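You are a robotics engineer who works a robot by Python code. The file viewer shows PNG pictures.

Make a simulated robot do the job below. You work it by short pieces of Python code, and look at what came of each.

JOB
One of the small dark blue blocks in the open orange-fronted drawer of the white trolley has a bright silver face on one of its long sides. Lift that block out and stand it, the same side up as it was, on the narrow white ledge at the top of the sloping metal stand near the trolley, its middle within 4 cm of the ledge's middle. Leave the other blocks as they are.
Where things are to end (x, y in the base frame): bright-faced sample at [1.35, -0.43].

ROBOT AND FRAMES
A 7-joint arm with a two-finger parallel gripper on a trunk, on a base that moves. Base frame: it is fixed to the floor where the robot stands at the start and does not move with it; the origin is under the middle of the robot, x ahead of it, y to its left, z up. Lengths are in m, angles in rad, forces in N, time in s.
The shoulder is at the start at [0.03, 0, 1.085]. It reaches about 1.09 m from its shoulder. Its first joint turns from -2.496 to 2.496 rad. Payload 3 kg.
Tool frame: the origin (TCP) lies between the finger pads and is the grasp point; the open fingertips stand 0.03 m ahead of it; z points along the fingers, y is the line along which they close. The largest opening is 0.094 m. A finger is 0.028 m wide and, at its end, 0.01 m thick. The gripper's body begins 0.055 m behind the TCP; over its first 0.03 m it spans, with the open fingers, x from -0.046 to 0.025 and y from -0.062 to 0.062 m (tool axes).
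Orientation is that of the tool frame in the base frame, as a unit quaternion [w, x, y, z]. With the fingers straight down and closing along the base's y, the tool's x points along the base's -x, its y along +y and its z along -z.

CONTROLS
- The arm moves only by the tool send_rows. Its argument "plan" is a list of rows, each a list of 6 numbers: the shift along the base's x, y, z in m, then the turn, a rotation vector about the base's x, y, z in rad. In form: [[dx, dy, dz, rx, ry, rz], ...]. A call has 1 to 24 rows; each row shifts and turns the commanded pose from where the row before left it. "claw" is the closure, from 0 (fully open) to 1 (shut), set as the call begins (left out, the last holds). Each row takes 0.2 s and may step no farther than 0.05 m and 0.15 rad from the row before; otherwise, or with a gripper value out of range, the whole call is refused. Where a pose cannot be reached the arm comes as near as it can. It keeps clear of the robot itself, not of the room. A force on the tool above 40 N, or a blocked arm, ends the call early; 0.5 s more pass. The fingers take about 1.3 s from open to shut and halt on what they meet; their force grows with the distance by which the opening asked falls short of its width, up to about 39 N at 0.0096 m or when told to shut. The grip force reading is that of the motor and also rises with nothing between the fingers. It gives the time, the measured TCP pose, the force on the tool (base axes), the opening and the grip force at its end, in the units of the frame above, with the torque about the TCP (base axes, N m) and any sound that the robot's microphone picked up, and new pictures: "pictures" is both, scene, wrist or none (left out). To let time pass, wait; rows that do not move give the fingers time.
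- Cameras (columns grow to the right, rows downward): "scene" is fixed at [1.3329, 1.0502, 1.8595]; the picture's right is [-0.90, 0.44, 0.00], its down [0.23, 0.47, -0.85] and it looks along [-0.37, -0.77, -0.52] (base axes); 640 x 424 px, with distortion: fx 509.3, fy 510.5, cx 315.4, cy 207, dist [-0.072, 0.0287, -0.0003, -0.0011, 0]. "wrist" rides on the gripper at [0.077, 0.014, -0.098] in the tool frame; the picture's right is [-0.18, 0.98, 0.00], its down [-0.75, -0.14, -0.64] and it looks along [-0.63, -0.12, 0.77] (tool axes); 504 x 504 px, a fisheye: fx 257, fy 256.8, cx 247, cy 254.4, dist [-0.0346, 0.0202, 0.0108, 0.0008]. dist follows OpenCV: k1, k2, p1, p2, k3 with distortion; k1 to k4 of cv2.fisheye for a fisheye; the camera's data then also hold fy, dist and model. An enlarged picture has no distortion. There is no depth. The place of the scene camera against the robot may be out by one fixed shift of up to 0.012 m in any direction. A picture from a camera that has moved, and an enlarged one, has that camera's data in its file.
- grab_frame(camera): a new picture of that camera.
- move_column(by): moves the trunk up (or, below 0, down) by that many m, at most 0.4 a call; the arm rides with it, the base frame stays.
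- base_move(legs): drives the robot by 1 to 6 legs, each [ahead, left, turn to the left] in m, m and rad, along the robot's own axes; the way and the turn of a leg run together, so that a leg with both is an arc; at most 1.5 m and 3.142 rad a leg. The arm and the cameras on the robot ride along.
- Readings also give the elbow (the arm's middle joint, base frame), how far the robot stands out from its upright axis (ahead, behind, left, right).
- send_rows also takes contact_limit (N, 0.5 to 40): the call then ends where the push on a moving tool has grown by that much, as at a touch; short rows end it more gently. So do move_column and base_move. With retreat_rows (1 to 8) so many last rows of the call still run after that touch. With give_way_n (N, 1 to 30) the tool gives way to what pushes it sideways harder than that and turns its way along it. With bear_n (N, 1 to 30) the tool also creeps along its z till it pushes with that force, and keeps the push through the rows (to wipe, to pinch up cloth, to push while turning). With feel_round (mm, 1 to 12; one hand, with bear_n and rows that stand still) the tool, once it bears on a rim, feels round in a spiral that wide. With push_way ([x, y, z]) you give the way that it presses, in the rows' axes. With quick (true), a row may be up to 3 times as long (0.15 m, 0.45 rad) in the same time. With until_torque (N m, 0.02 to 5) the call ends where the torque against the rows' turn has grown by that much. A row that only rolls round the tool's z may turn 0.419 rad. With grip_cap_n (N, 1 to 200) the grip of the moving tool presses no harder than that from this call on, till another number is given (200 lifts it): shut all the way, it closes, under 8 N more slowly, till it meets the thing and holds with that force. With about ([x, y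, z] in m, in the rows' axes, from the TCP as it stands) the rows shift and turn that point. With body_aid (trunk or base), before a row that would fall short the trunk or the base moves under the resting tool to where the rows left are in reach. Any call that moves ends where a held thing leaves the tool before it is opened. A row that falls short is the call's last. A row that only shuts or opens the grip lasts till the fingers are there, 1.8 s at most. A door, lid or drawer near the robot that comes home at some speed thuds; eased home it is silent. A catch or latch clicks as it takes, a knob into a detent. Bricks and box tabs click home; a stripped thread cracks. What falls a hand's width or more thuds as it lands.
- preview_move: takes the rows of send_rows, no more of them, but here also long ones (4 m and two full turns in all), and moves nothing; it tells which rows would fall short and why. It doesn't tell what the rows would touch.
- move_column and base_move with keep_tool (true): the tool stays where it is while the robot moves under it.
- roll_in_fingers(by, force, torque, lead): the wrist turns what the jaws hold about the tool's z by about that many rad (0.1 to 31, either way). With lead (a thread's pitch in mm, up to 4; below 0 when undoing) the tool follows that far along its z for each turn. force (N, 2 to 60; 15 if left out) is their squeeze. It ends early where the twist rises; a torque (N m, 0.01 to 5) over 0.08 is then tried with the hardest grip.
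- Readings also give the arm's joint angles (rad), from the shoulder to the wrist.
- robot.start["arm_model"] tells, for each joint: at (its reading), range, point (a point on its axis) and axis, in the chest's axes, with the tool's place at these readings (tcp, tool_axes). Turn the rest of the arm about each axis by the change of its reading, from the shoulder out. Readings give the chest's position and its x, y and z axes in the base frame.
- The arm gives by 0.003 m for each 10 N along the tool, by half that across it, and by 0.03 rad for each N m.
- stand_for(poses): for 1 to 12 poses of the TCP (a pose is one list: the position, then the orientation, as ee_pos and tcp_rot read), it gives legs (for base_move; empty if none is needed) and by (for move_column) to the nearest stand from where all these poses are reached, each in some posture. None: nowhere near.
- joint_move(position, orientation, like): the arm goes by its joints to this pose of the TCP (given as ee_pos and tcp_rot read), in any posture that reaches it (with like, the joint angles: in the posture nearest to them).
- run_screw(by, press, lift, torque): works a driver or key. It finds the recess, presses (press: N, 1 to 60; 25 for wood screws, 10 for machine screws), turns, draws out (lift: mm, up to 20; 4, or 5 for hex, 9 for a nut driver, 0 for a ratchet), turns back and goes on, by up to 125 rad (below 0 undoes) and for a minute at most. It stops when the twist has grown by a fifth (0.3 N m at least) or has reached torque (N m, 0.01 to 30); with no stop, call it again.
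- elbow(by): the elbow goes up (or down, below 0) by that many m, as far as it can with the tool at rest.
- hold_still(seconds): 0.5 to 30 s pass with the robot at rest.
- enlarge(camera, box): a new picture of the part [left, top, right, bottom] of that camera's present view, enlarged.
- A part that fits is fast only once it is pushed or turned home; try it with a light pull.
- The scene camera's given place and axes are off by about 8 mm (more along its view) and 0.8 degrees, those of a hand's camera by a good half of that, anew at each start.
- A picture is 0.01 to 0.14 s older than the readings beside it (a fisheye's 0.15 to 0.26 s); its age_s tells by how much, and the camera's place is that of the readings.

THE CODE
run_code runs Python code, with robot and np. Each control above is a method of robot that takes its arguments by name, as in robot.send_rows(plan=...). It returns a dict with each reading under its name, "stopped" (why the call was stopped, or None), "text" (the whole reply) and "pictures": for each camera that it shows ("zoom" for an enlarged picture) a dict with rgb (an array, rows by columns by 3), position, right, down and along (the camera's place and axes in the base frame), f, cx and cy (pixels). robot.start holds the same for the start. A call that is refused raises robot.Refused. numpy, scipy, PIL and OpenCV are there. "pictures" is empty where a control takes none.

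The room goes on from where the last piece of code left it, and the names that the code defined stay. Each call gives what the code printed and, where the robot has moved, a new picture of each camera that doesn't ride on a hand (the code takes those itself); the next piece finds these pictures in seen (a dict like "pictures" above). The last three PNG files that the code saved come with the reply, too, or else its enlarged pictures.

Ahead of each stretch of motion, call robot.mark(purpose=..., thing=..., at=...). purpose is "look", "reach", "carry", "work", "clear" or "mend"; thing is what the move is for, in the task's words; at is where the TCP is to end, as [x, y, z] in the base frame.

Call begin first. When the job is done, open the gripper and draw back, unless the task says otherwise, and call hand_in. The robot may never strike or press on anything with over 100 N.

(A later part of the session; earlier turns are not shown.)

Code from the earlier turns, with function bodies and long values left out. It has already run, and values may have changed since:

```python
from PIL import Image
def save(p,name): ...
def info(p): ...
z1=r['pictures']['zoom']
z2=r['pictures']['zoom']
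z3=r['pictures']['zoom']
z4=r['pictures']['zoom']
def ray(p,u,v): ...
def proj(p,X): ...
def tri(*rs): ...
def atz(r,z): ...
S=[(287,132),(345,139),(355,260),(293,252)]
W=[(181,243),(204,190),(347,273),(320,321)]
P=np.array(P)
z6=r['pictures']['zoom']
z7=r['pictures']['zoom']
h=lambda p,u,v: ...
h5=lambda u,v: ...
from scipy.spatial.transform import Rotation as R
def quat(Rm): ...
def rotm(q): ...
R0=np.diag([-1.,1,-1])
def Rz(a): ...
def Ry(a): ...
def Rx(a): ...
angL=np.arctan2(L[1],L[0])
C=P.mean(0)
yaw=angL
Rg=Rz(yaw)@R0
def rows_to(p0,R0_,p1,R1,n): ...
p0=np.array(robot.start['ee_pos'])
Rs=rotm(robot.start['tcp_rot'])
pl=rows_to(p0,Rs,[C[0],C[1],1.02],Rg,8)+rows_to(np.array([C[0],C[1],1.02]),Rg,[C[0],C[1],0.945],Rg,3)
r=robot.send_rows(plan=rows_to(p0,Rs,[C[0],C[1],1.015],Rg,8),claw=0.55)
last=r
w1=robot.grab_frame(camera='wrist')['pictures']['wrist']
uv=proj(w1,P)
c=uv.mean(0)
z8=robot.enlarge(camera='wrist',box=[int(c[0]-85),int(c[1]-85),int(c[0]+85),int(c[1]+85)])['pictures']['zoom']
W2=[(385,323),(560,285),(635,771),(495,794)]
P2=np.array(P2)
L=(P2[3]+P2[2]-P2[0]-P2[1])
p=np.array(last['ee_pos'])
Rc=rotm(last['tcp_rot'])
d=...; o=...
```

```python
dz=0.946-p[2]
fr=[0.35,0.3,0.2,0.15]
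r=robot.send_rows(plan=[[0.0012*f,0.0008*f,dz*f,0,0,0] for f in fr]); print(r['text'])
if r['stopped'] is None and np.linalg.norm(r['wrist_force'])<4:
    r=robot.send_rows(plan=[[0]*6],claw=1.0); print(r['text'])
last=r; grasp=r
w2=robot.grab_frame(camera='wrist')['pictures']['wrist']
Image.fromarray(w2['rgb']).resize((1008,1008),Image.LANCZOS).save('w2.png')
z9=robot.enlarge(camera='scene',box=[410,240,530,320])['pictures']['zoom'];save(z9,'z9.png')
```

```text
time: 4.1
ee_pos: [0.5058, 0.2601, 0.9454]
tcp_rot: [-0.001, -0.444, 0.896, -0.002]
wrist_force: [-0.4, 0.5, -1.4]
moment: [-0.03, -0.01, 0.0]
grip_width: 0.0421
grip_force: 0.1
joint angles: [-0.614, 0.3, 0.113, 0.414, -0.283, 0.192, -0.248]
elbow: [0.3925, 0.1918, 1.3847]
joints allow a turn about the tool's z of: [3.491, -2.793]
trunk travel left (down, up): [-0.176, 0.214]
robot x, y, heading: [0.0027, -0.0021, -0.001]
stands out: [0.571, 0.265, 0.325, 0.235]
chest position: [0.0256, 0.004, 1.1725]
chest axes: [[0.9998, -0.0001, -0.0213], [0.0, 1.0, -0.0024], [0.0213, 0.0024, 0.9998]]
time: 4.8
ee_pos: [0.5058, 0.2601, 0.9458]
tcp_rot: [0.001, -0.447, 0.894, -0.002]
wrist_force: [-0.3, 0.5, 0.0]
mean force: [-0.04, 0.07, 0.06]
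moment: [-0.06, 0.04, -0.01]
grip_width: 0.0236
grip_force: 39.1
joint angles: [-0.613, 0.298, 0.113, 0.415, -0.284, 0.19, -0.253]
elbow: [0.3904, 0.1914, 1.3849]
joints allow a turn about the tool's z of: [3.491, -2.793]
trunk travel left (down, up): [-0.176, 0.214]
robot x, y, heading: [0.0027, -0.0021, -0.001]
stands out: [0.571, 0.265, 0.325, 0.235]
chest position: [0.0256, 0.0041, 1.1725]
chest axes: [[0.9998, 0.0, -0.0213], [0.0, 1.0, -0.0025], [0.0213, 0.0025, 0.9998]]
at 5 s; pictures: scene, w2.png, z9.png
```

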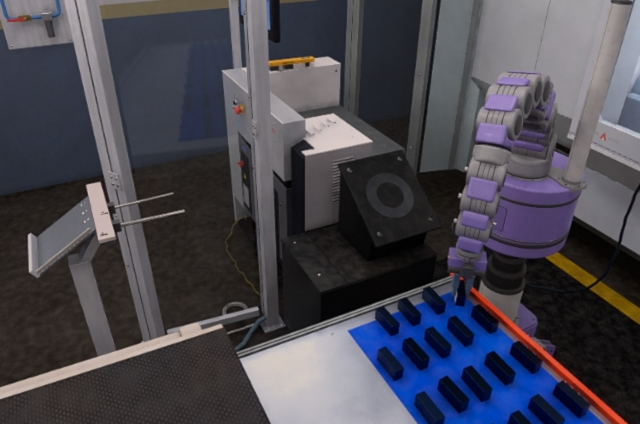

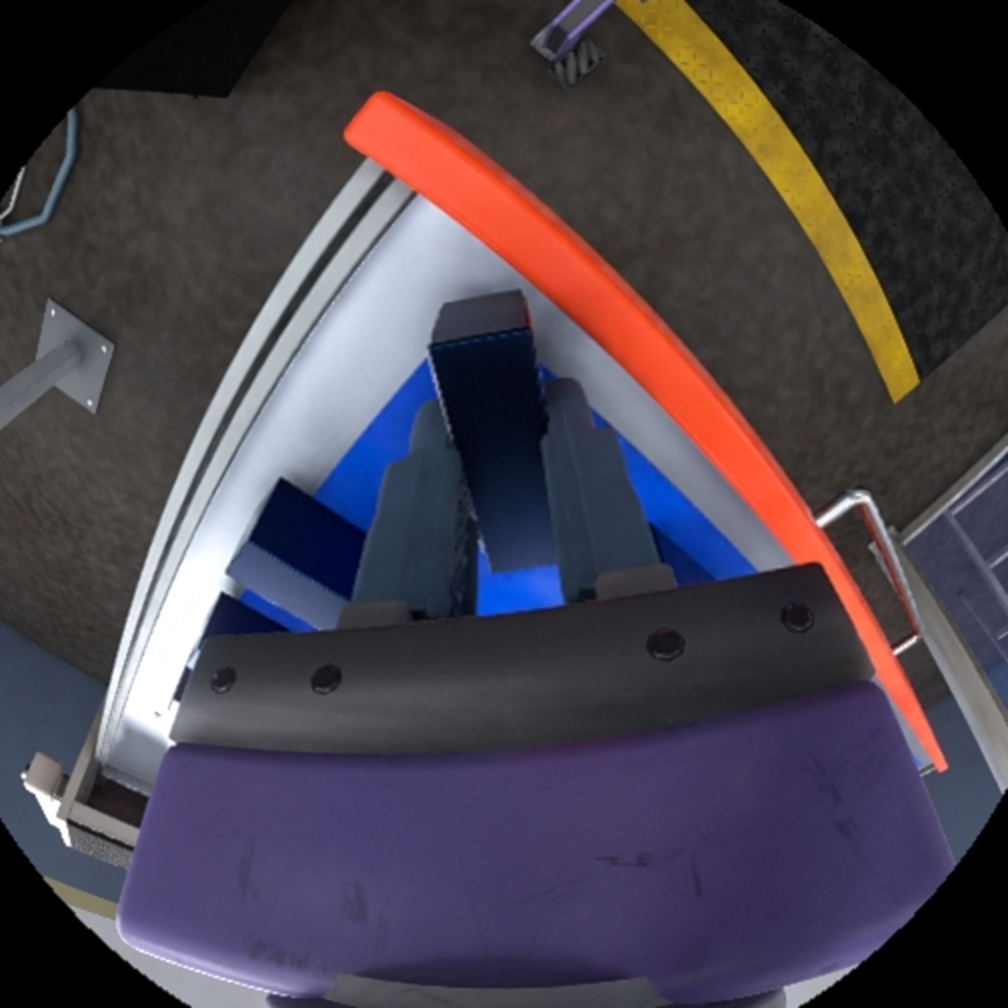

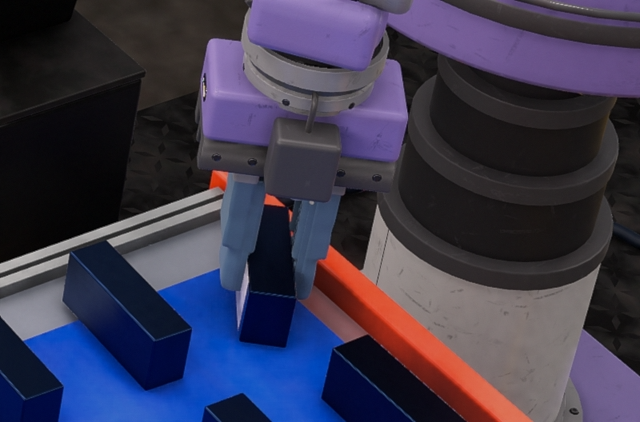

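```python
robot.mark(purpose='carry',thing='bright-faced block',at=[0.506,0.260,1.146])
r=robot.move_column(by=0.2); print(r['text']); last=r
w3=robot.grab_frame(camera='wrist')['pictures']['wrist']
Image.fromarray(w3['rgb']).resize((1008,1008),Image.LANCZOS).save('w3.png')
p=np.array(last['ee_pos']);Rc=rotm(last['tcp_rot'])
Rp=Rz(np.pi/2)@R0
for bx in (0.55,0.6,0.65,0.7,0.75,0.8):
    T=np.array([1.355-bx,-0.43+0.02,1.18])
    pl=rows_to(p,Rc,T,Rp,16)+rows_to(T,Rp,T-[0,0,0.11],Rp,3)
    print(bx,robot.preview_move(plan=pl)['text'])
```

```text
time: 7.7
ee_pos: [0.5064, 0.2591, 1.1455]
tcp_rot: [0.0, -0.445, 0.895, -0.002]
wrist_force: [0.9, 1.0, -1.4]
moment: [-0.03, 0.03, 0.0]
grip_width: 0.0235
grip_force: 38.8
joint angles: [-0.623, 0.295, 0.124, 0.419, -0.314, 0.188, -0.229]
elbow: [0.3863, 0.1878, 1.585]
trunk travel left (down, up): [-0.376, 0.014]
robot x, y, heading: [0.0027, -0.0021, -0.001]
stands out: [0.572, 0.265, 0.325, 0.235]
chest position: [0.0299, 0.0036, 1.3695]
chest axes: [[0.9998, -0.0001, -0.0214], [0.0, 1.0, -0.0025], [0.0214, 0.0025, 0.9998]]
0.55 would fall short: row 12, 13, 14, 15, 16, 18, 19 (row 12: the arm can't take that pose from this posture; short by 0.01 m and 0.017 rad; no clear posture reaches the last pose from here; it does with the base 0.2 m ahead and 0.0 to the left; with body_aid the robot looks for a place from which the rows are in reach)
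0.6 would fall short: row 14, 15, 16, 18, 19 (row 14: the arm can't take that pose from this posture; short by 0.044 m and 0.035 rad; no clear posture reaches the last pose from here; it does with the base 0.2 m ahead and 0.0 to the left; it does with the tool turned by [-0.367, -0.367, 0.0] rad about the base axes; with body_aid the robot looks for a place from which the rows are in reach)
0.65 would fall short: row 15, 16, 18, 19 (row 15: the arm can't take that pose from this posture; short by 0.031 m and 0.035 rad; no clear posture reaches the last pose from here; it does with the base 0.1 m ahead and 0.0 to the left; it does with the tool turned by [0.0, -0.524, 0.0] rad about the base axes; with body_aid the robot looks for a place from which the rows are in reach)
0.7 would fall short: row 16, 18, 19 (row 16: the arm can't take that pose from this posture; short by 0.016 m and 0.017 rad; no clear posture reaches the last pose from here; it does with the base 0.1 m ahead and 0.0 to the left; it does with the tool turned by [0.0, -0.262, 0.0] rad about the base axes; with body_aid the robot looks for a place from which the rows are in reach)
0.75 every row is in reach
0.8 every row is in reach
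at 8 s; pictures: scene, w3.png
```

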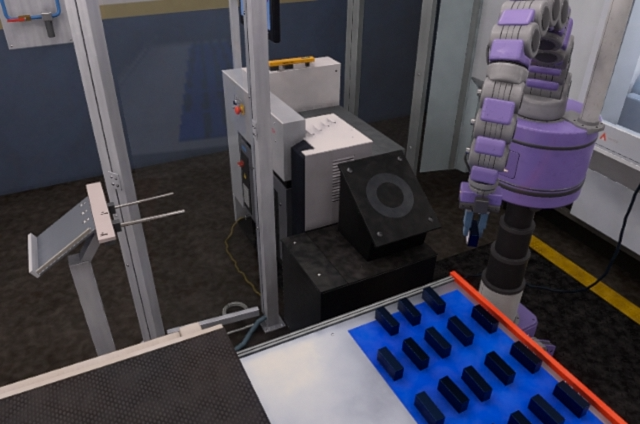

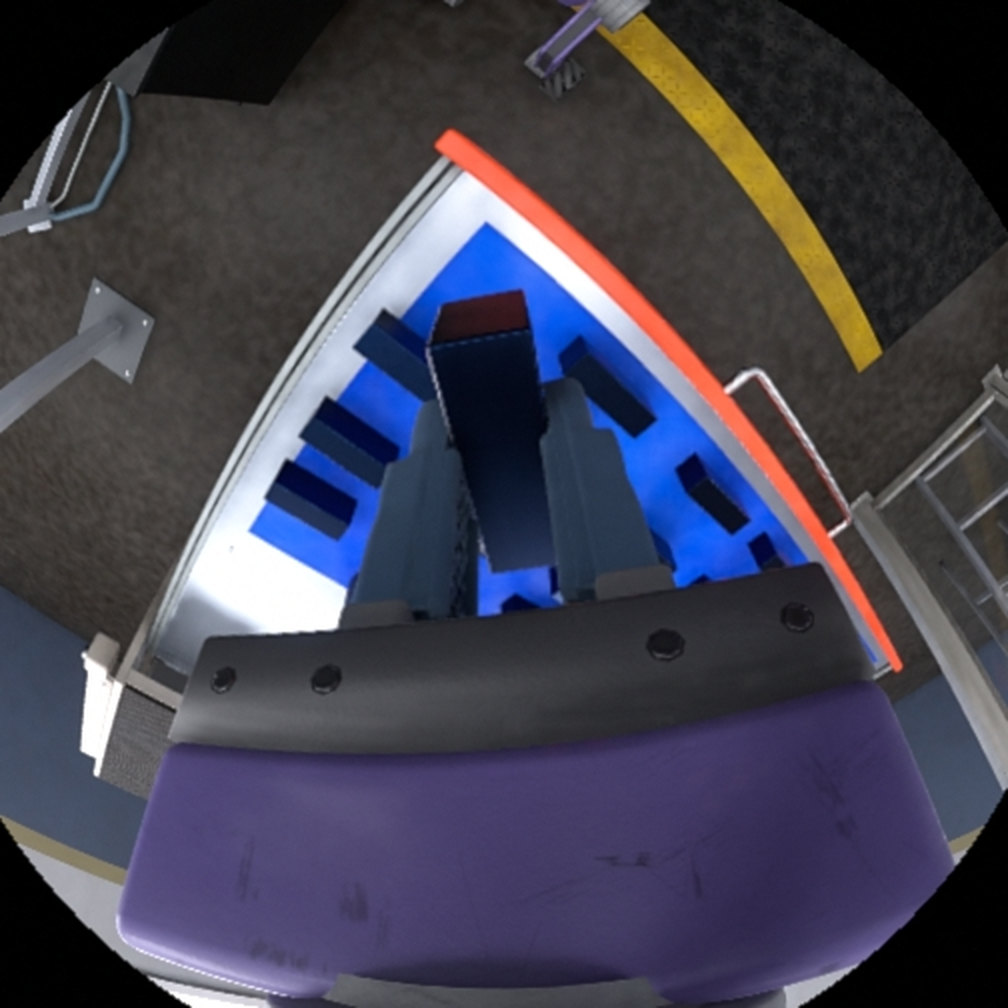

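```python
def smooth_rows(p0,Ra,p1,Rb,n):
    w=np.ones(n); 
    if n>=6: w[0]=w[-1]=0.4; w[1]=w[-2]=0.8
    w/=w.sum()
    dv=np.array(p1)-p0; rv=R.from_matrix(Rb@Ra.T).as_rotvec()
    return [list(map(float,np.r_[dv*f,rv*f])) for f in w]
T=np.array([0.565,-0.43,1.19])
pl=smooth_rows(p,Rc,T,Rp,17)
pv=robot.preview_move(plan=pl)['text'];print(pv)
if pv.startswith('every'):
    robot.mark(purpose='carry',thing='bright-faced block',at=T.tolist())
    r=robot.send_rows(plan=pl); print(r['text']); last=r
    w4=robot.grab_frame(camera='wrist')['pictures']['wrist']
    Image.fromarray(w4['rgb']).resize((1008,1008),Image.LANCZOS).save('w4.png')
```

```text
every row is in reach
time: 11.6
ee_pos: [0.5673, -0.4236, 1.1869]
tcp_rot: [-0.001, 0.712, -0.702, -0.003]
wrist_force: [0.4, 0.1, -2.9]
moment: [0.01, 0.0, -0.03]
grip_width: 0.0235
grip_force: 38.9
joint angles: [0.136, 0.428, 0.389, 0.108, -0.187, 0.447, -2.438]
elbow: [0.3997, -0.265, 1.5237]
joints allow a turn about the tool's z of: [5.411, -0.698]
trunk travel left (down, up): [-0.376, 0.014]
robot x, y, heading: [0.0027, -0.002, -0.001]
stands out: [0.636, 0.265, 0.244, 0.529]
chest position: [0.0296, -0.0023, 1.3703]
chest axes: [[0.9998, 0.0002, -0.022], [-0.0001, 1.0, 0.0024], [0.022, -0.0024, 0.9998]]
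at 12 s; pictures: scene, w4.png
```

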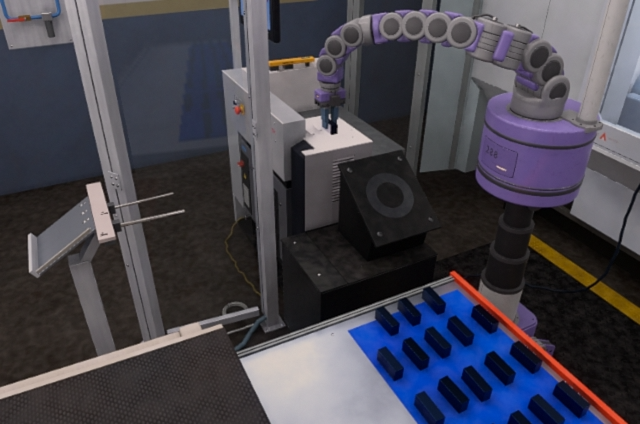

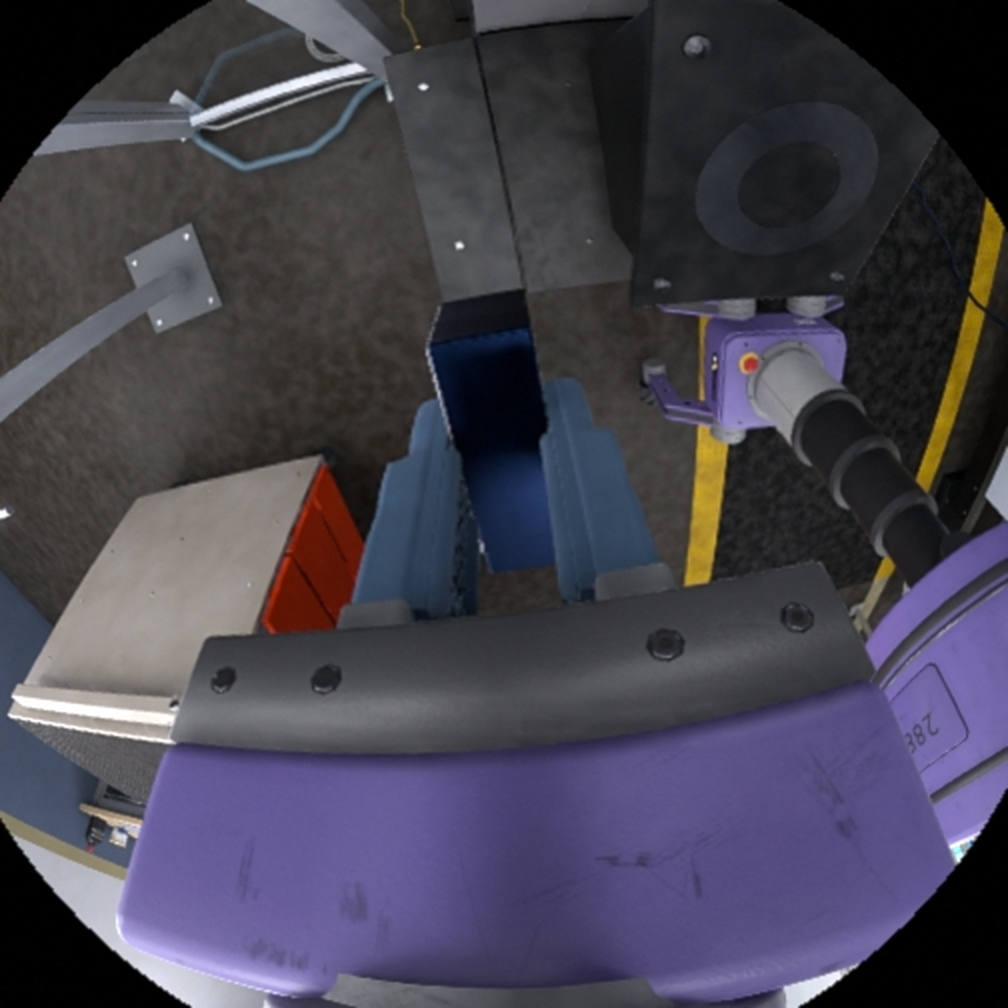

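```python
for z in (0,0.05,0.1,0.15): print('trolley corner',atz(h(w4,322,456),z),atz(h(w4,335,452),z))
for z in (0.55,0.57): print('ped edge',atz(h(w4,530,291),z),atz(h(w4,628,280),z),atz(h(w4,442,302),z))
print('ped bolt',tri(h(w4,459,245),h(z6,580,244)),tri(h(w4,459,245),h5(635,544)))
print('plate corner',tri(h(w4,633,304),h(z7,525,688)))
print('rod tip',tri(h(w4,8,512),ray(z2,549,154)))
print('stand plate',[atz(h(w4,*q),0.005) for q in [(191,223),(222,306),(158,333),(125,258)]])
print('hose',atz(h(w4,246,167),0.01),atz(h(w4,310,152),0.01))
print('trolley top',tri(h(w4,172,707),h5(408,645)))
s=seen['scene']; o,d=ray(s,545,208)
for z in (1.0,1.03,1.06): print('drum low',atz((o,d),z))
```

```text
trolley corner [1.2307 0.2625 0.    ] [1.1826 0.2569 0.    ]
trolley corner [1.2044 0.2328 0.05  ] [1.1582 0.2274 0.05  ]
trolley corner [1.1781 0.203  0.1   ] [1.1337 0.1979 0.1   ]
trolley corner [1.1517 0.1733 0.15  ] [1.1093 0.1684 0.15  ]
ped edge [ 0.5365 -0.2879  0.55  ] [ 0.3903 -0.288   0.55  ] [ 0.6659 -0.2934  0.55  ]
ped edge [ 0.537  -0.2937  0.57  ] [ 0.3948 -0.2939  0.57  ] [ 0.6628 -0.299   0.57  ]
ped bolt (array([ 0.6251, -0.3754,  0.5545]), [0.0013, 0.0013]) (array([ 0.6251, -0.3789,  0.5665]), [0.0027, 0.0027])
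plate corner (array([ 0.4178, -0.294 ,  0.6818]), [0.0022, 0.0022])
rod tip (array([ 1.111 , -0.3534,  1.0047]), [0.0049, 0.0049])
stand plate [array([ 1.3572, -0.5511,  0.005 ]), array([ 1.3535, -0.292 ,  0.005 ]), array([ 1.6076, -0.2868,  0.005 ]), array([ 1.6157, -0.5442,  0.005 ])]
hose [ 1.1495 -0.634   0.01  ] [ 0.9769 -0.612   0.01  ]
trolley top (array([1.1982, 0.1034, 0.9651]), [0.0119, 0.0119])
drum low [0.051  0.1217 1.    ]
drum low [0.0958 0.1541 1.03  ]
drum low [0.1405 0.1865 1.06  ]
at 12 s; pictures: none, as the robot has not moved
```

```python
robot.mark(purpose='carry',thing='bright-faced block',at=[1.347,-0.42,1.187])
r=robot.base_move(legs=[[0.78,0.008,0.0]]); print(r['text']); last=r
w5=robot.grab_frame(camera='wrist')['pictures']['wrist']
Image.fromarray(w5['rgb']).resize((1008,1008),Image.LANCZOS).save('w5.png')
z10=robot.enlarge(camera='scene',box=[0,90,270,270])['pictures']['zoom']
Image.fromarray(z10['rgb']).resize((z10['rgb'].shape[1]*2,z10['rgb'].shape[0]*2),Image.LANCZOS).save('z10.png')
```

```text
time: 16.1
ee_pos: [1.3312, -0.4315, 1.188]
tcp_rot: [-0.003, -0.705, 0.709, 0.003]
wrist_force: [-0.3, -0.3, -2.3]
moment: [0.0, 0.03, 0.02]
grip_width: 0.0235
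grip_force: 38.7
joint angles: [0.154, 0.476, 0.356, 0.051, -0.096, 0.492, -2.424]
elbow: [1.1849, -0.2658, 1.4952]
trunk travel left (down, up): [-0.376, 0.014]
robot x, y, heading: [0.7692, 0.0048, -0.013]
stands out: [0.634, 0.27, 0.245, 0.534]
chest position: [0.7757, 0.0022, 1.3689]
chest axes: [[0.9999, -0.0114, -0.003], [0.0114, 0.9999, 0.002], [0.0029, -0.0021, 1.0]]
at 16 s; pictures: scene, w5.png, z10.png
```

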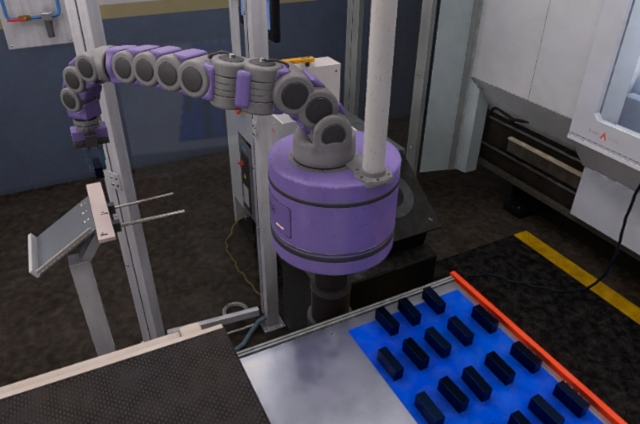

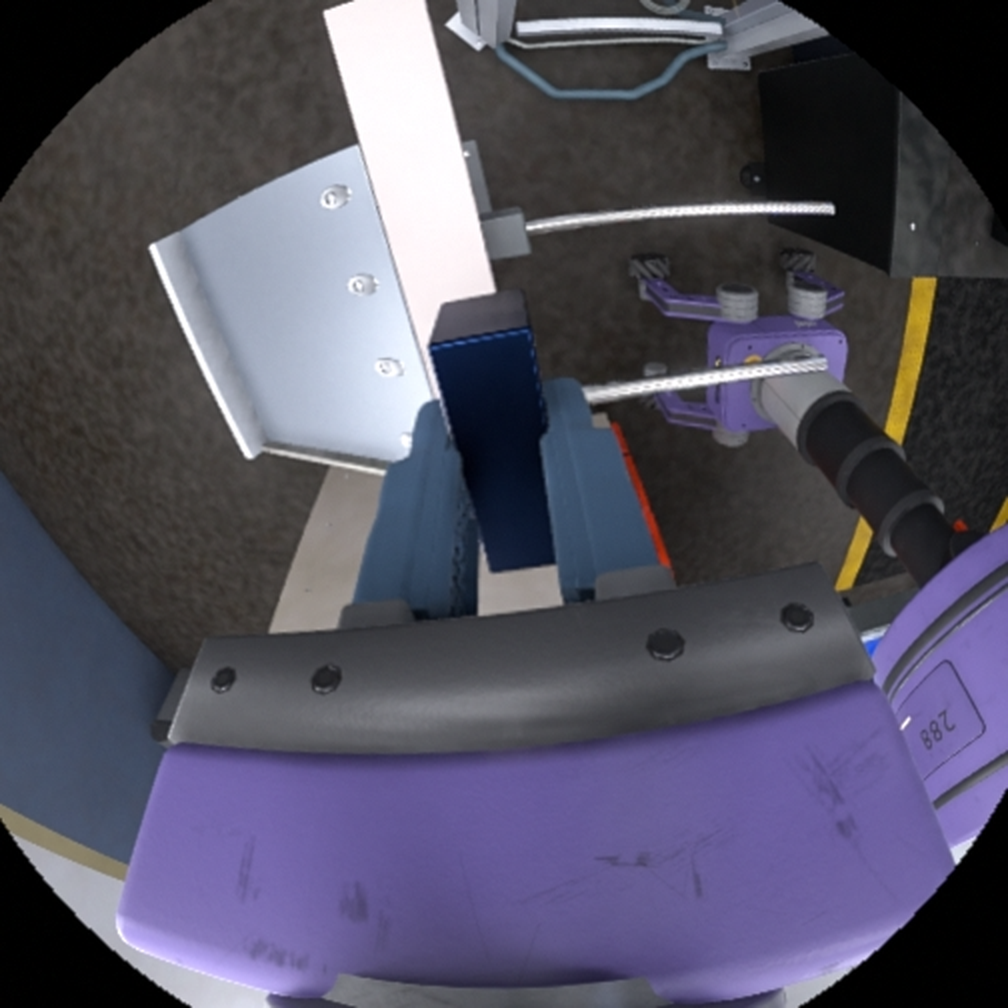

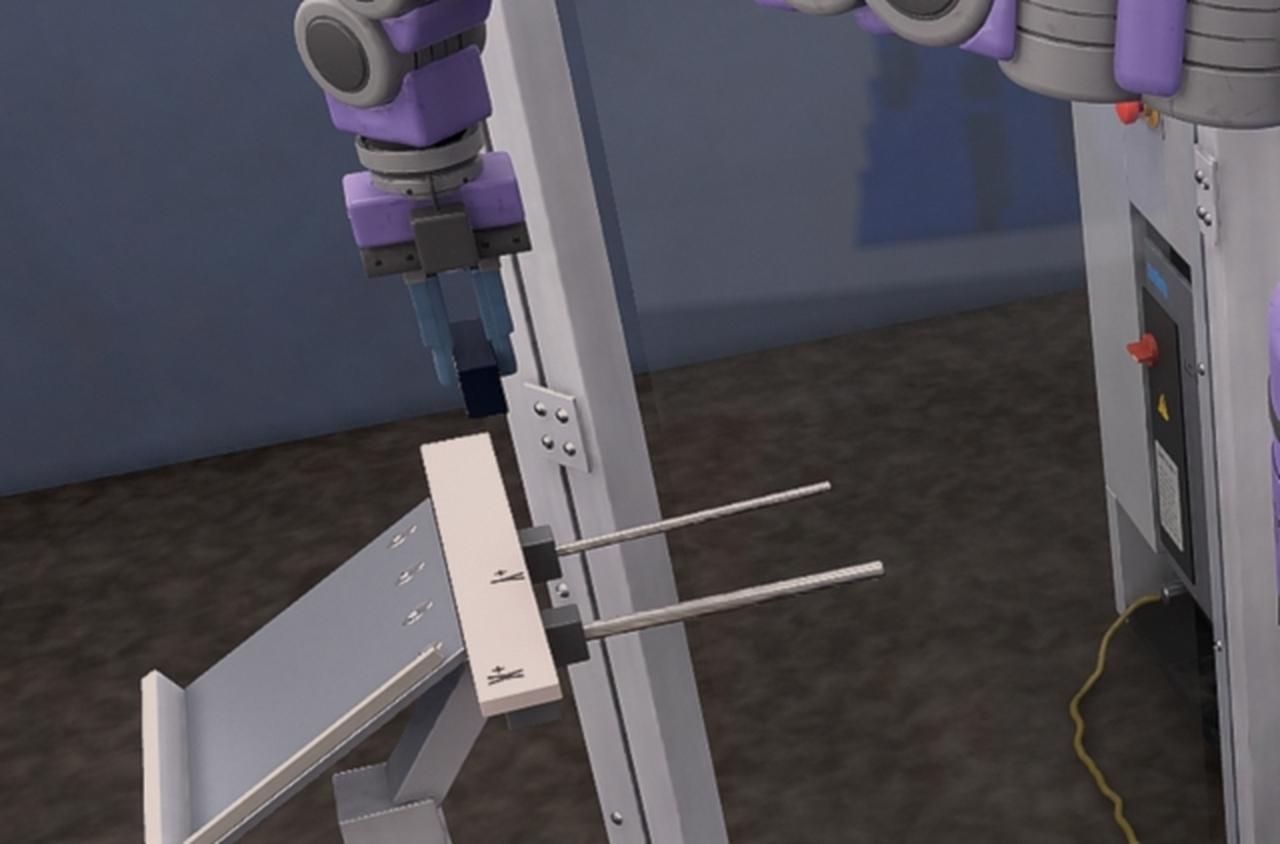

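```python
p=np.array(last['ee_pos']);Rc=rotm(last['tcp_rot'])
print('far corner',tri(h(w5,324,11),ray(z2,252,74)))
print('rod1',tri(h(w5,834,209),ray(z2,514,101)),'rod2',tri(h(w5,827,364),ray(z2,549,154)))
for z in (1.03,1.04,1.05):
    print(z,'L',[atz(h(w5,*q),z)[:2] for q in [(324,11),(359,146),(430,398)]],'R',[atz(h(w5,*q),z)[:2] for q in [(426,2),(462,145),(496,290)]])
    Q=np.array([atz(h(z10,*q),z) for q in [(422,445),(489,433),(560,684),(481,702)]]);print('  scene',Q.mean(0),Q[:,:2].tolist())
zb=p[2]-0.041
print('block bottom scene',atz(h(z10,470,418),zb),atz(h(z10,508,412),zb))
print('block bottom wrist',atz(h(w5,442,303),zb),atz(h(w5,523,290),zb))
print('block top wrist',[atz(h(w5,*q),zb+0.035) for q in [(430,346),(530,327),(556,566),(490,572)]])
print(R.from_matrix(Rp@Rc.T).as_rotvec())
pl=rows_to(p,Rc,[1.354,-0.43,1.10],Rp,4)+rows_to(np.array([1.354,-0.43,1.10]),Rp,[1.354,-0.43,1.06],Rp,2)
print(robot.preview_move(plan=pl)['text'])
z11=robot.enlarge(camera='wrist',box=[120,0,320,200])['pictures']['zoom'];
Image.fromarray(z11['rgb']).resize((1008,1008),Image.LANCZOS).save('z11.png')
```

```text
far corner (array([ 1.3764, -0.5967,  1.0485]), [0.0049, 0.0049])
rod1 (array([ 1.125 , -0.4687,  1.0172]), [0.0005, 0.0005]) rod2 (array([ 1.113 , -0.36  ,  1.0055]), [0.0002, 0.0002])
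1.03 L [array([ 1.3757, -0.6025]), array([ 1.3761, -0.5295]), array([ 1.3762, -0.385 ])] R [array([ 1.3298, -0.592 ]), array([ 1.3289, -0.5169]), array([ 1.3279, -0.4395])]
  scene [ 1.3566 -0.455   1.03  ] [[1.3820274103669816, -0.6373236368799504], [1.3359184430623594, -0.6353193993416], [1.3312412961011975, -0.2731774559905895], [1.3773875355867353, -0.274063556721156]]
1.04 L [array([ 1.3734, -0.5989]), array([ 1.3738, -0.5287]), array([ 1.3739, -0.3898])] R [array([ 1.3293, -0.5888]), array([ 1.3284, -0.5166]), array([ 1.3274, -0.4422])]
  scene [ 1.3564 -0.4368  1.04  ] [[1.381435157077446, -0.6169797714564427], [1.3358820543575691, -0.6149996959137325], [1.3312612925315628, -0.25722353849823776], [1.376851218099252, -0.25809895688123863]]
1.05 L [array([ 1.3711, -0.5952]), array([ 1.3715, -0.5279]), array([ 1.3716, -0.3946])] R [array([ 1.3288, -0.5856]), array([ 1.3279, -0.5163]), array([ 1.327 , -0.4449])]
  scene [ 1.3561 -0.4187  1.05  ] [[1.3808429037879102, -0.5966359060329354], [1.3358456656527788, -0.594679992485865], [1.331281288961928, -0.24126962100588556], [1.3763149006117688, -0.24213435704132102]]
block bottom scene [ 1.3443 -0.4241  1.147 ] [ 1.3214 -0.4221  1.147 ]
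block bottom wrist [ 1.3381 -0.4704  1.147 ] [ 1.3154 -0.4697  1.147 ]
block top wrist [array([ 1.3376, -0.4709,  1.182 ]), array([ 1.3156, -0.471 ,  1.182 ]), array([ 1.3191, -0.3976,  1.182 ]), array([ 1.3387, -0.3991,  1.182 ])]
[-0.     -0.0085  0.0057]
every row is in reach
at 16 s; pictures: scene, z11.png
```

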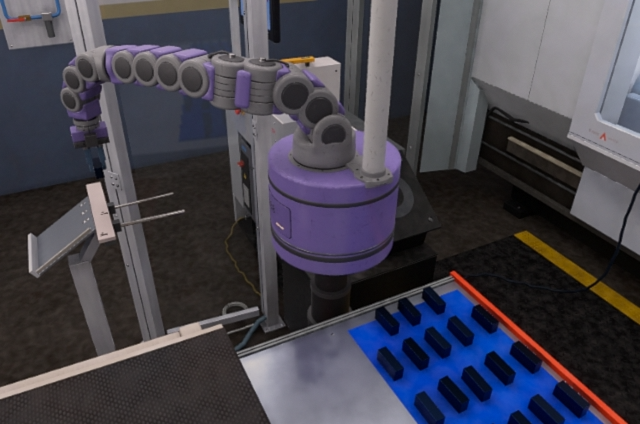

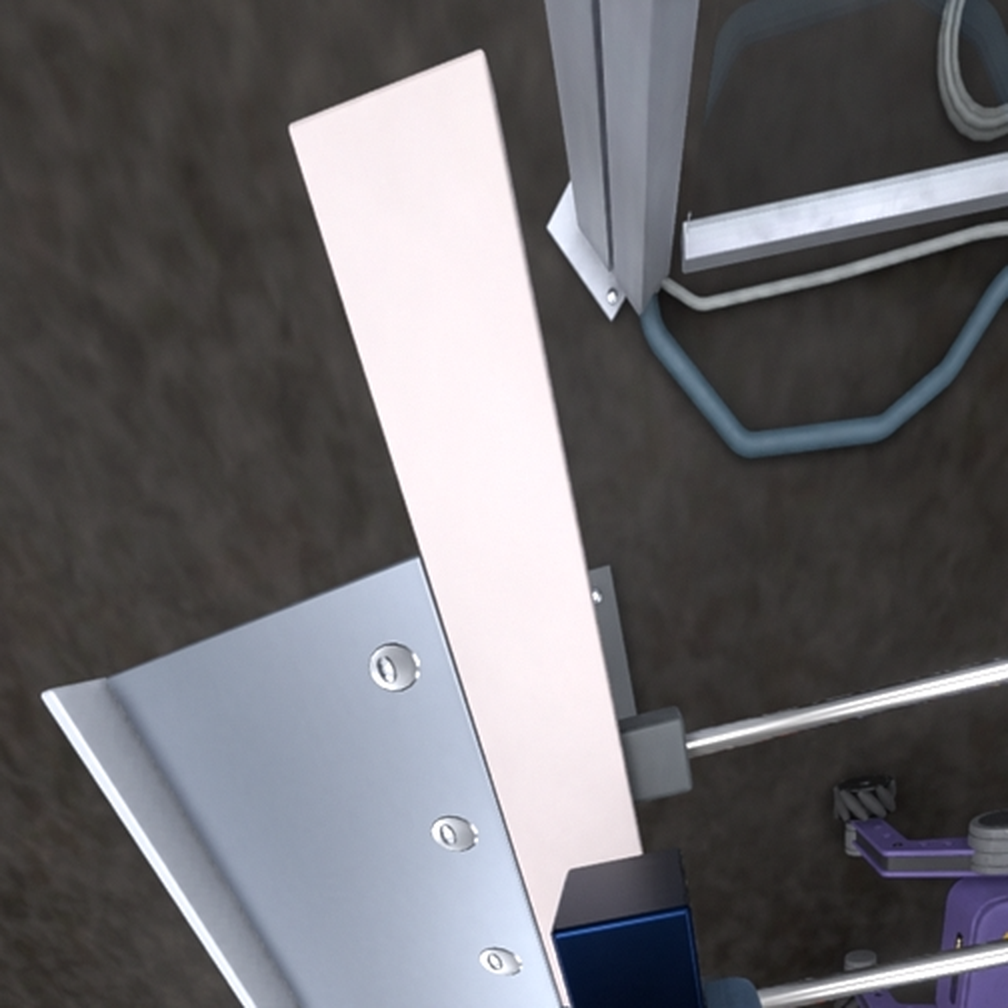

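```python
robot.mark(purpose='carry',thing='bright-faced block',at=[1.355,-0.427,1.075])
d=np.array([1.355,-0.427,1.095])-p; rv=R.from_matrix(Rp@Rc.T).as_rotvec()
fx=[0.35,0.35,0.2,0.1,0.0]; fz=[0.15,0.28,0.27,0.2,0.1]
pl=[[float(v) for v in (d[0]*a,d[1]*a,d[2]*b,*(rv*a))] for a,b in zip(fx,fz)]
r=robot.send_rows(plan=pl); print(r['text']); last=r
p=np.array(last['ee_pos']);Rc=rotm(last['tcp_rot']);print(R.from_matrix(Rp@Rc.T).as_rotvec())
z12=robot.enlarge(camera='wrist',box=[120,60,370,310])['pictures']['zoom'];
Image.fromarray(z12['rgb']).resize((1008,1008),Image.LANCZOS).save('z12.png')
z13=robot.enlarge(camera='scene',box=[35,160,170,250])['pictures']['zoom']
Image.fromarray(z13['rgb']).resize((z13['rgb'].shape[1]*2,z13['rgb'].shape[0]*2),Image.LANCZOS).save('z13.png')
```

```text
time: 18.2
ee_pos: [1.3559, -0.4269, 1.0982]
tcp_rot: [0.001, 0.707, -0.707, 0.0]
wrist_force: [-1.0, 0.1, -2.3]
moment: [0.01, -0.02, -0.02]
grip_width: 0.0235
grip_force: 38.8
joint angles: [0.232, 0.553, 0.284, 0.021, 0.047, 0.469, -2.389]
elbow: [1.2045, -0.2673, 1.415]
joints allow a turn about the tool's z of: [5.411, -0.698]
trunk travel left (down, up): [-0.376, 0.014]
robot x, y, heading: [0.7691, 0.0048, -0.013]
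stands out: [0.658, 0.27, 0.245, 0.529]
chest position: [0.7758, 0.0019, 1.3689]
chest axes: [[0.9999, -0.0114, -0.0031], [0.0115, 0.9999, 0.0022], [0.0031, -0.0023, 1.0]]
[ 0.0014 -0.0014 -0.    ]
at 18 s; pictures: scene, z12.png, z13.png
```

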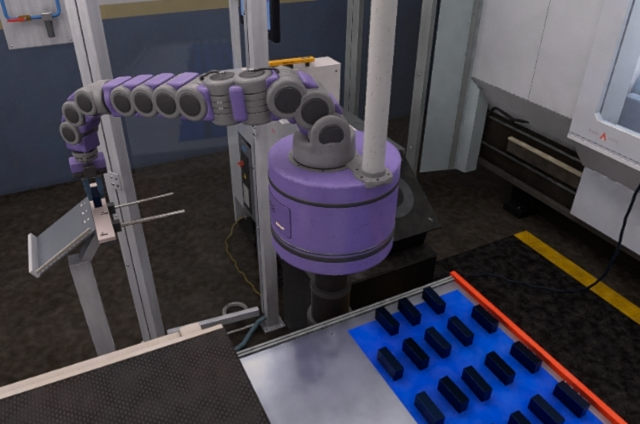

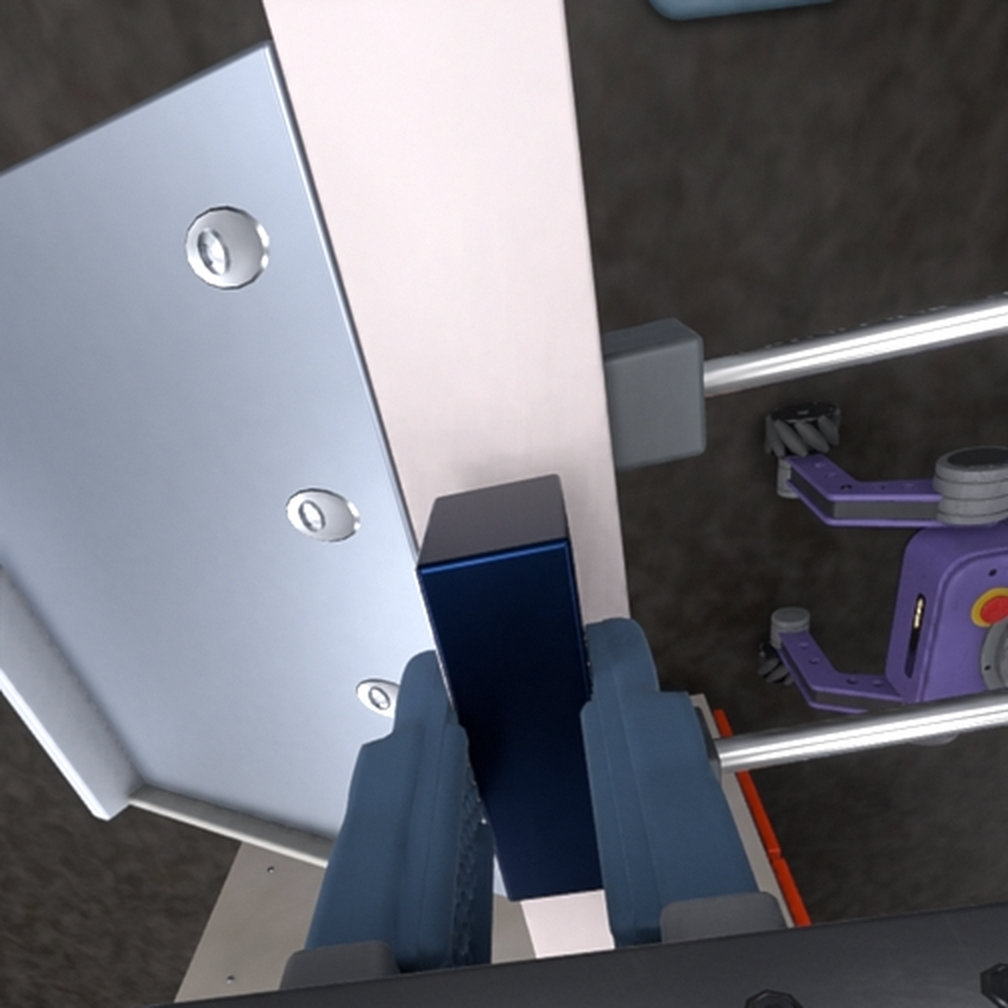

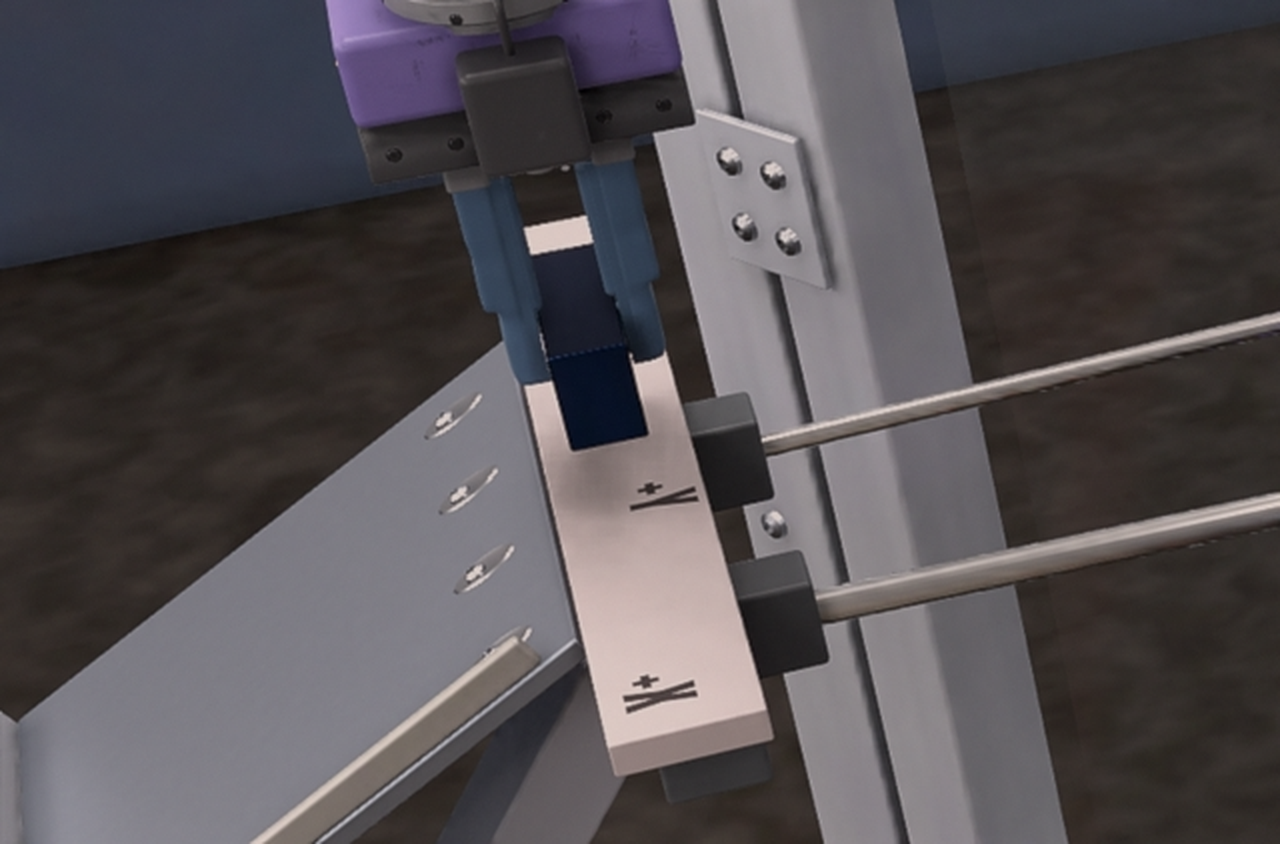

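```python
print('ledge',[atz(h(z12,*q),1.034) for q in [(265,0),(564,0),(416,540),(630,610),(537,957),(612,950)]])
print('block',[atz(h(z12,*q),p[2]-0.041) for q in [(435,499),(558,474)]])
r=robot.send_rows(plan=[[0,0,-0.005,0,0,0]]*3+[[0,0,-0.002,0,0,0]]*11,contact_limit=4.0); print(r['text']); last=r
z14=robot.enlarge(camera='scene',box=[35,160,170,250])['pictures']['zoom']
Image.fromarray(z14['rgb']).resize((z14['rgb'].shape[1]*2,z14['rgb'].shape[0]*2),Image.LANCZOS).save('z14.png')
z15=robot.enlarge(camera='wrist',box=[120,60,370,310])['pictures']['zoom'];
Image.fromarray(z15['rgb']).resize((1008,1008),Image.LANCZOS).save('z15.png')
```

```text
ledge [array([ 1.3738, -0.5333,  1.034 ]), array([ 1.3299, -0.5251,  1.034 ]), array([ 1.3732, -0.4514,  1.034 ]), array([ 1.3283, -0.4264,  1.034 ]), array([ 1.3706, -0.3045,  1.034 ]), array([ 1.3447, -0.3035,  1.034 ])]
block [array([ 1.3633, -0.4655,  1.0572]), array([ 1.3406, -0.4656,  1.0572])]
time: 20.6
ee_pos: [1.355, -0.4261, 1.0739]
tcp_rot: [0.001, 0.707, -0.707, 0.001]
wrist_force: [0.6, 0.0, -0.2]
moment: [-0.04, -0.03, 0.01]
grip_width: 0.0235
grip_force: 38.7
joint angles: [0.279, 0.56, 0.253, 0.03, 0.054, 0.449, -2.375]
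elbow: [1.2046, -0.2723, 1.4003]
joints allow a turn about the tool's z of: [5.236, -0.698]
trunk travel left (down, up): [-0.377, 0.013]
robot x, y, heading: [0.7691, 0.0048, -0.013]
stands out: [0.657, 0.27, 0.245, 0.528]
chest position: [0.7767, 0.0014, 1.3695]
chest axes: [[0.9999, -0.0114, -0.0029], [0.0114, 0.9999, 0.002], [0.0029, -0.002, 1.0]]
stopped in row 9: the force on the tool changed by as much as was asked; the commanded pose now lies on the row's line, as far along as the tool got
at 21 s; pictures: scene, z14.png, z15.png
```

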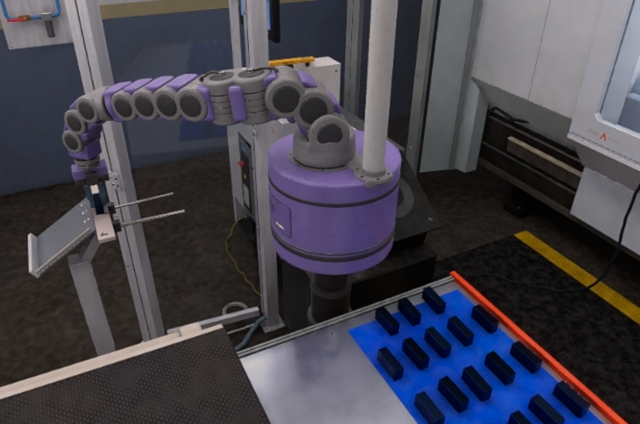

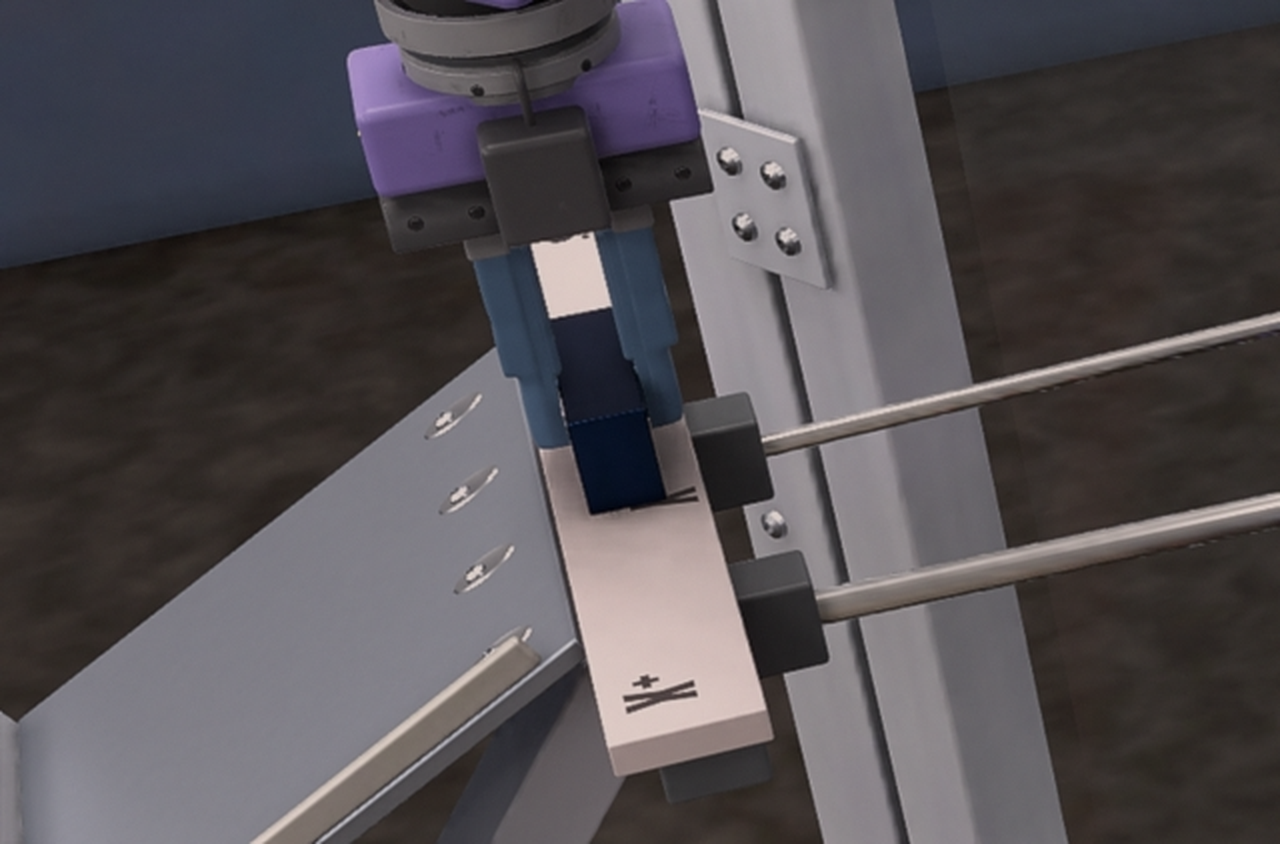

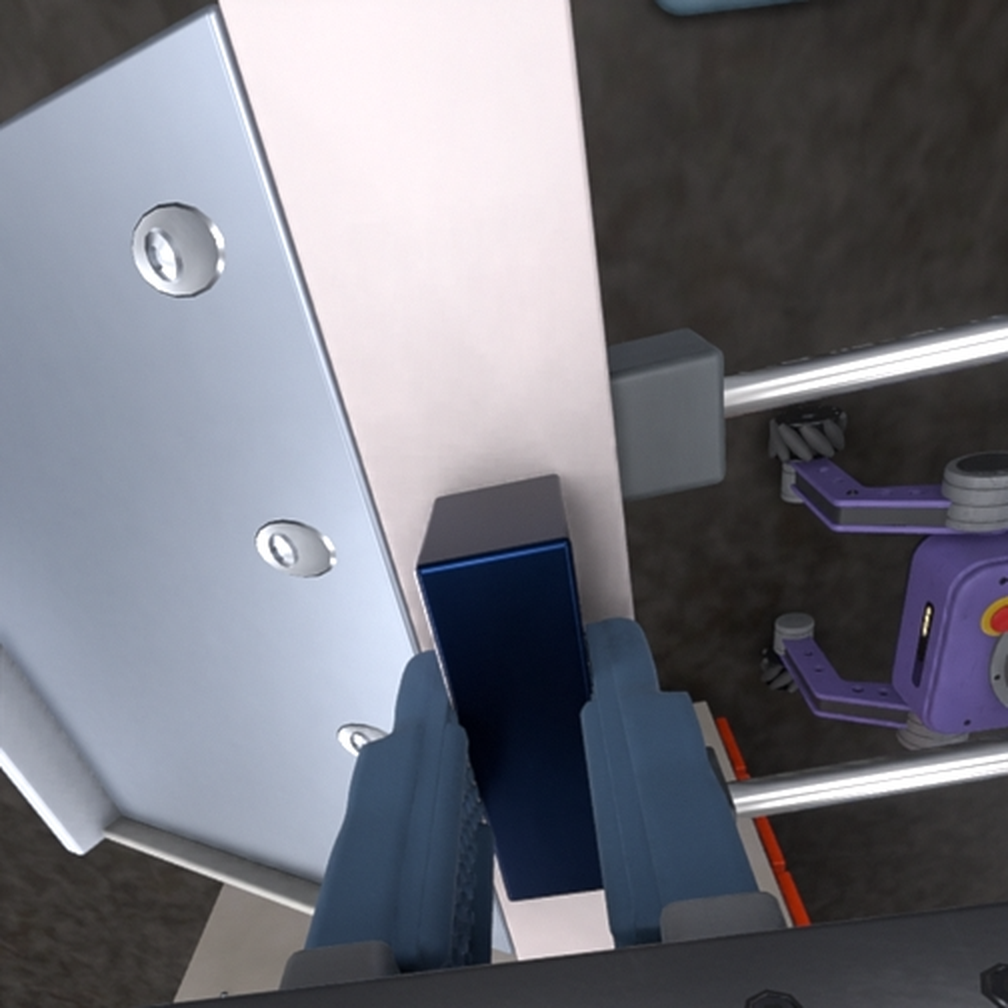

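```python
pl=[[0,0,0.015,0,0,0],[0,0,0.03,0,0,0],[-0.01,0.005,0.035,0,0,0],[-0.025,0.015,0.03,0,0,0],[-0.025,0.015,0.02,0,0,0],[-0.01,0.005,0.01,0,0,0]]
pv=robot.preview_move(plan=pl)['text'];print(pv)
if pv.startswith('every'):
    robot.mark(purpose='clear',thing='bright-faced block',at=[1.285,-0.386,1.214])
    r=robot.send_rows(plan=[[0]*6],claw=0.5); print(r['grip_width'],r['wrist_force'],r['stopped'])
    if r['grip_width']>0.04:
        r=robot.send_rows(plan=pl,claw=0.0); print(r['text']); last=r
z16=robot.enlarge(camera='scene',box=[35,160,170,250])['pictures']['zoom']
Image.fromarray(z16['rgb']).resize((z16['rgb'].shape[1]*2,z16['rgb'].shape[0]*2),Image.LANCZOS).save('z16.png')
w6=robot.grab_frame(camera='wrist')['pictures']['wrist']
Image.fromarray(w6['rgb']).resize((1008,1008),Image.LANCZOS).save('w6.png')
z17=robot.enlarge(camera='scene',box=[340,250,640,424])['pictures']['zoom']
Image.fromarray(np.hstack([z1['rgb'],z17['rgb']])).save('cmp.png')
```

```text
every row is in reach
0.0473 [0.2, -0.1, -0.6] None
time: 22.8
ee_pos: [1.2858, -0.386, 1.2122]
tcp_rot: [0.001, 0.707, -0.707, 0.0]
wrist_force: [-0.2, -0.4, -0.6]
moment: [0.01, -0.03, -0.03]
grip_width: 0.0934
grip_force: 0.0
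joint angles: [0.131, 0.344, 0.41, 0.206, -0.419, 0.389, -2.283]
elbow: [1.1361, -0.2584, 1.5737]
joints allow a turn about the tool's z of: [5.411, -0.698]
trunk travel left (down, up): [-0.377, 0.013]
robot x, y, heading: [0.769, 0.0048, -0.011]
stands out: [0.587, 0.27, 0.246, 0.489]
chest position: [0.7744, 0.0012, 1.3694]
chest axes: [[0.9999, -0.0113, -0.0024], [0.0113, 0.9999, 0.0016], [0.0024, -0.0016, 1.0]]
at 23 s; pictures: scene, z16.png, w6.png, cmp.png
```

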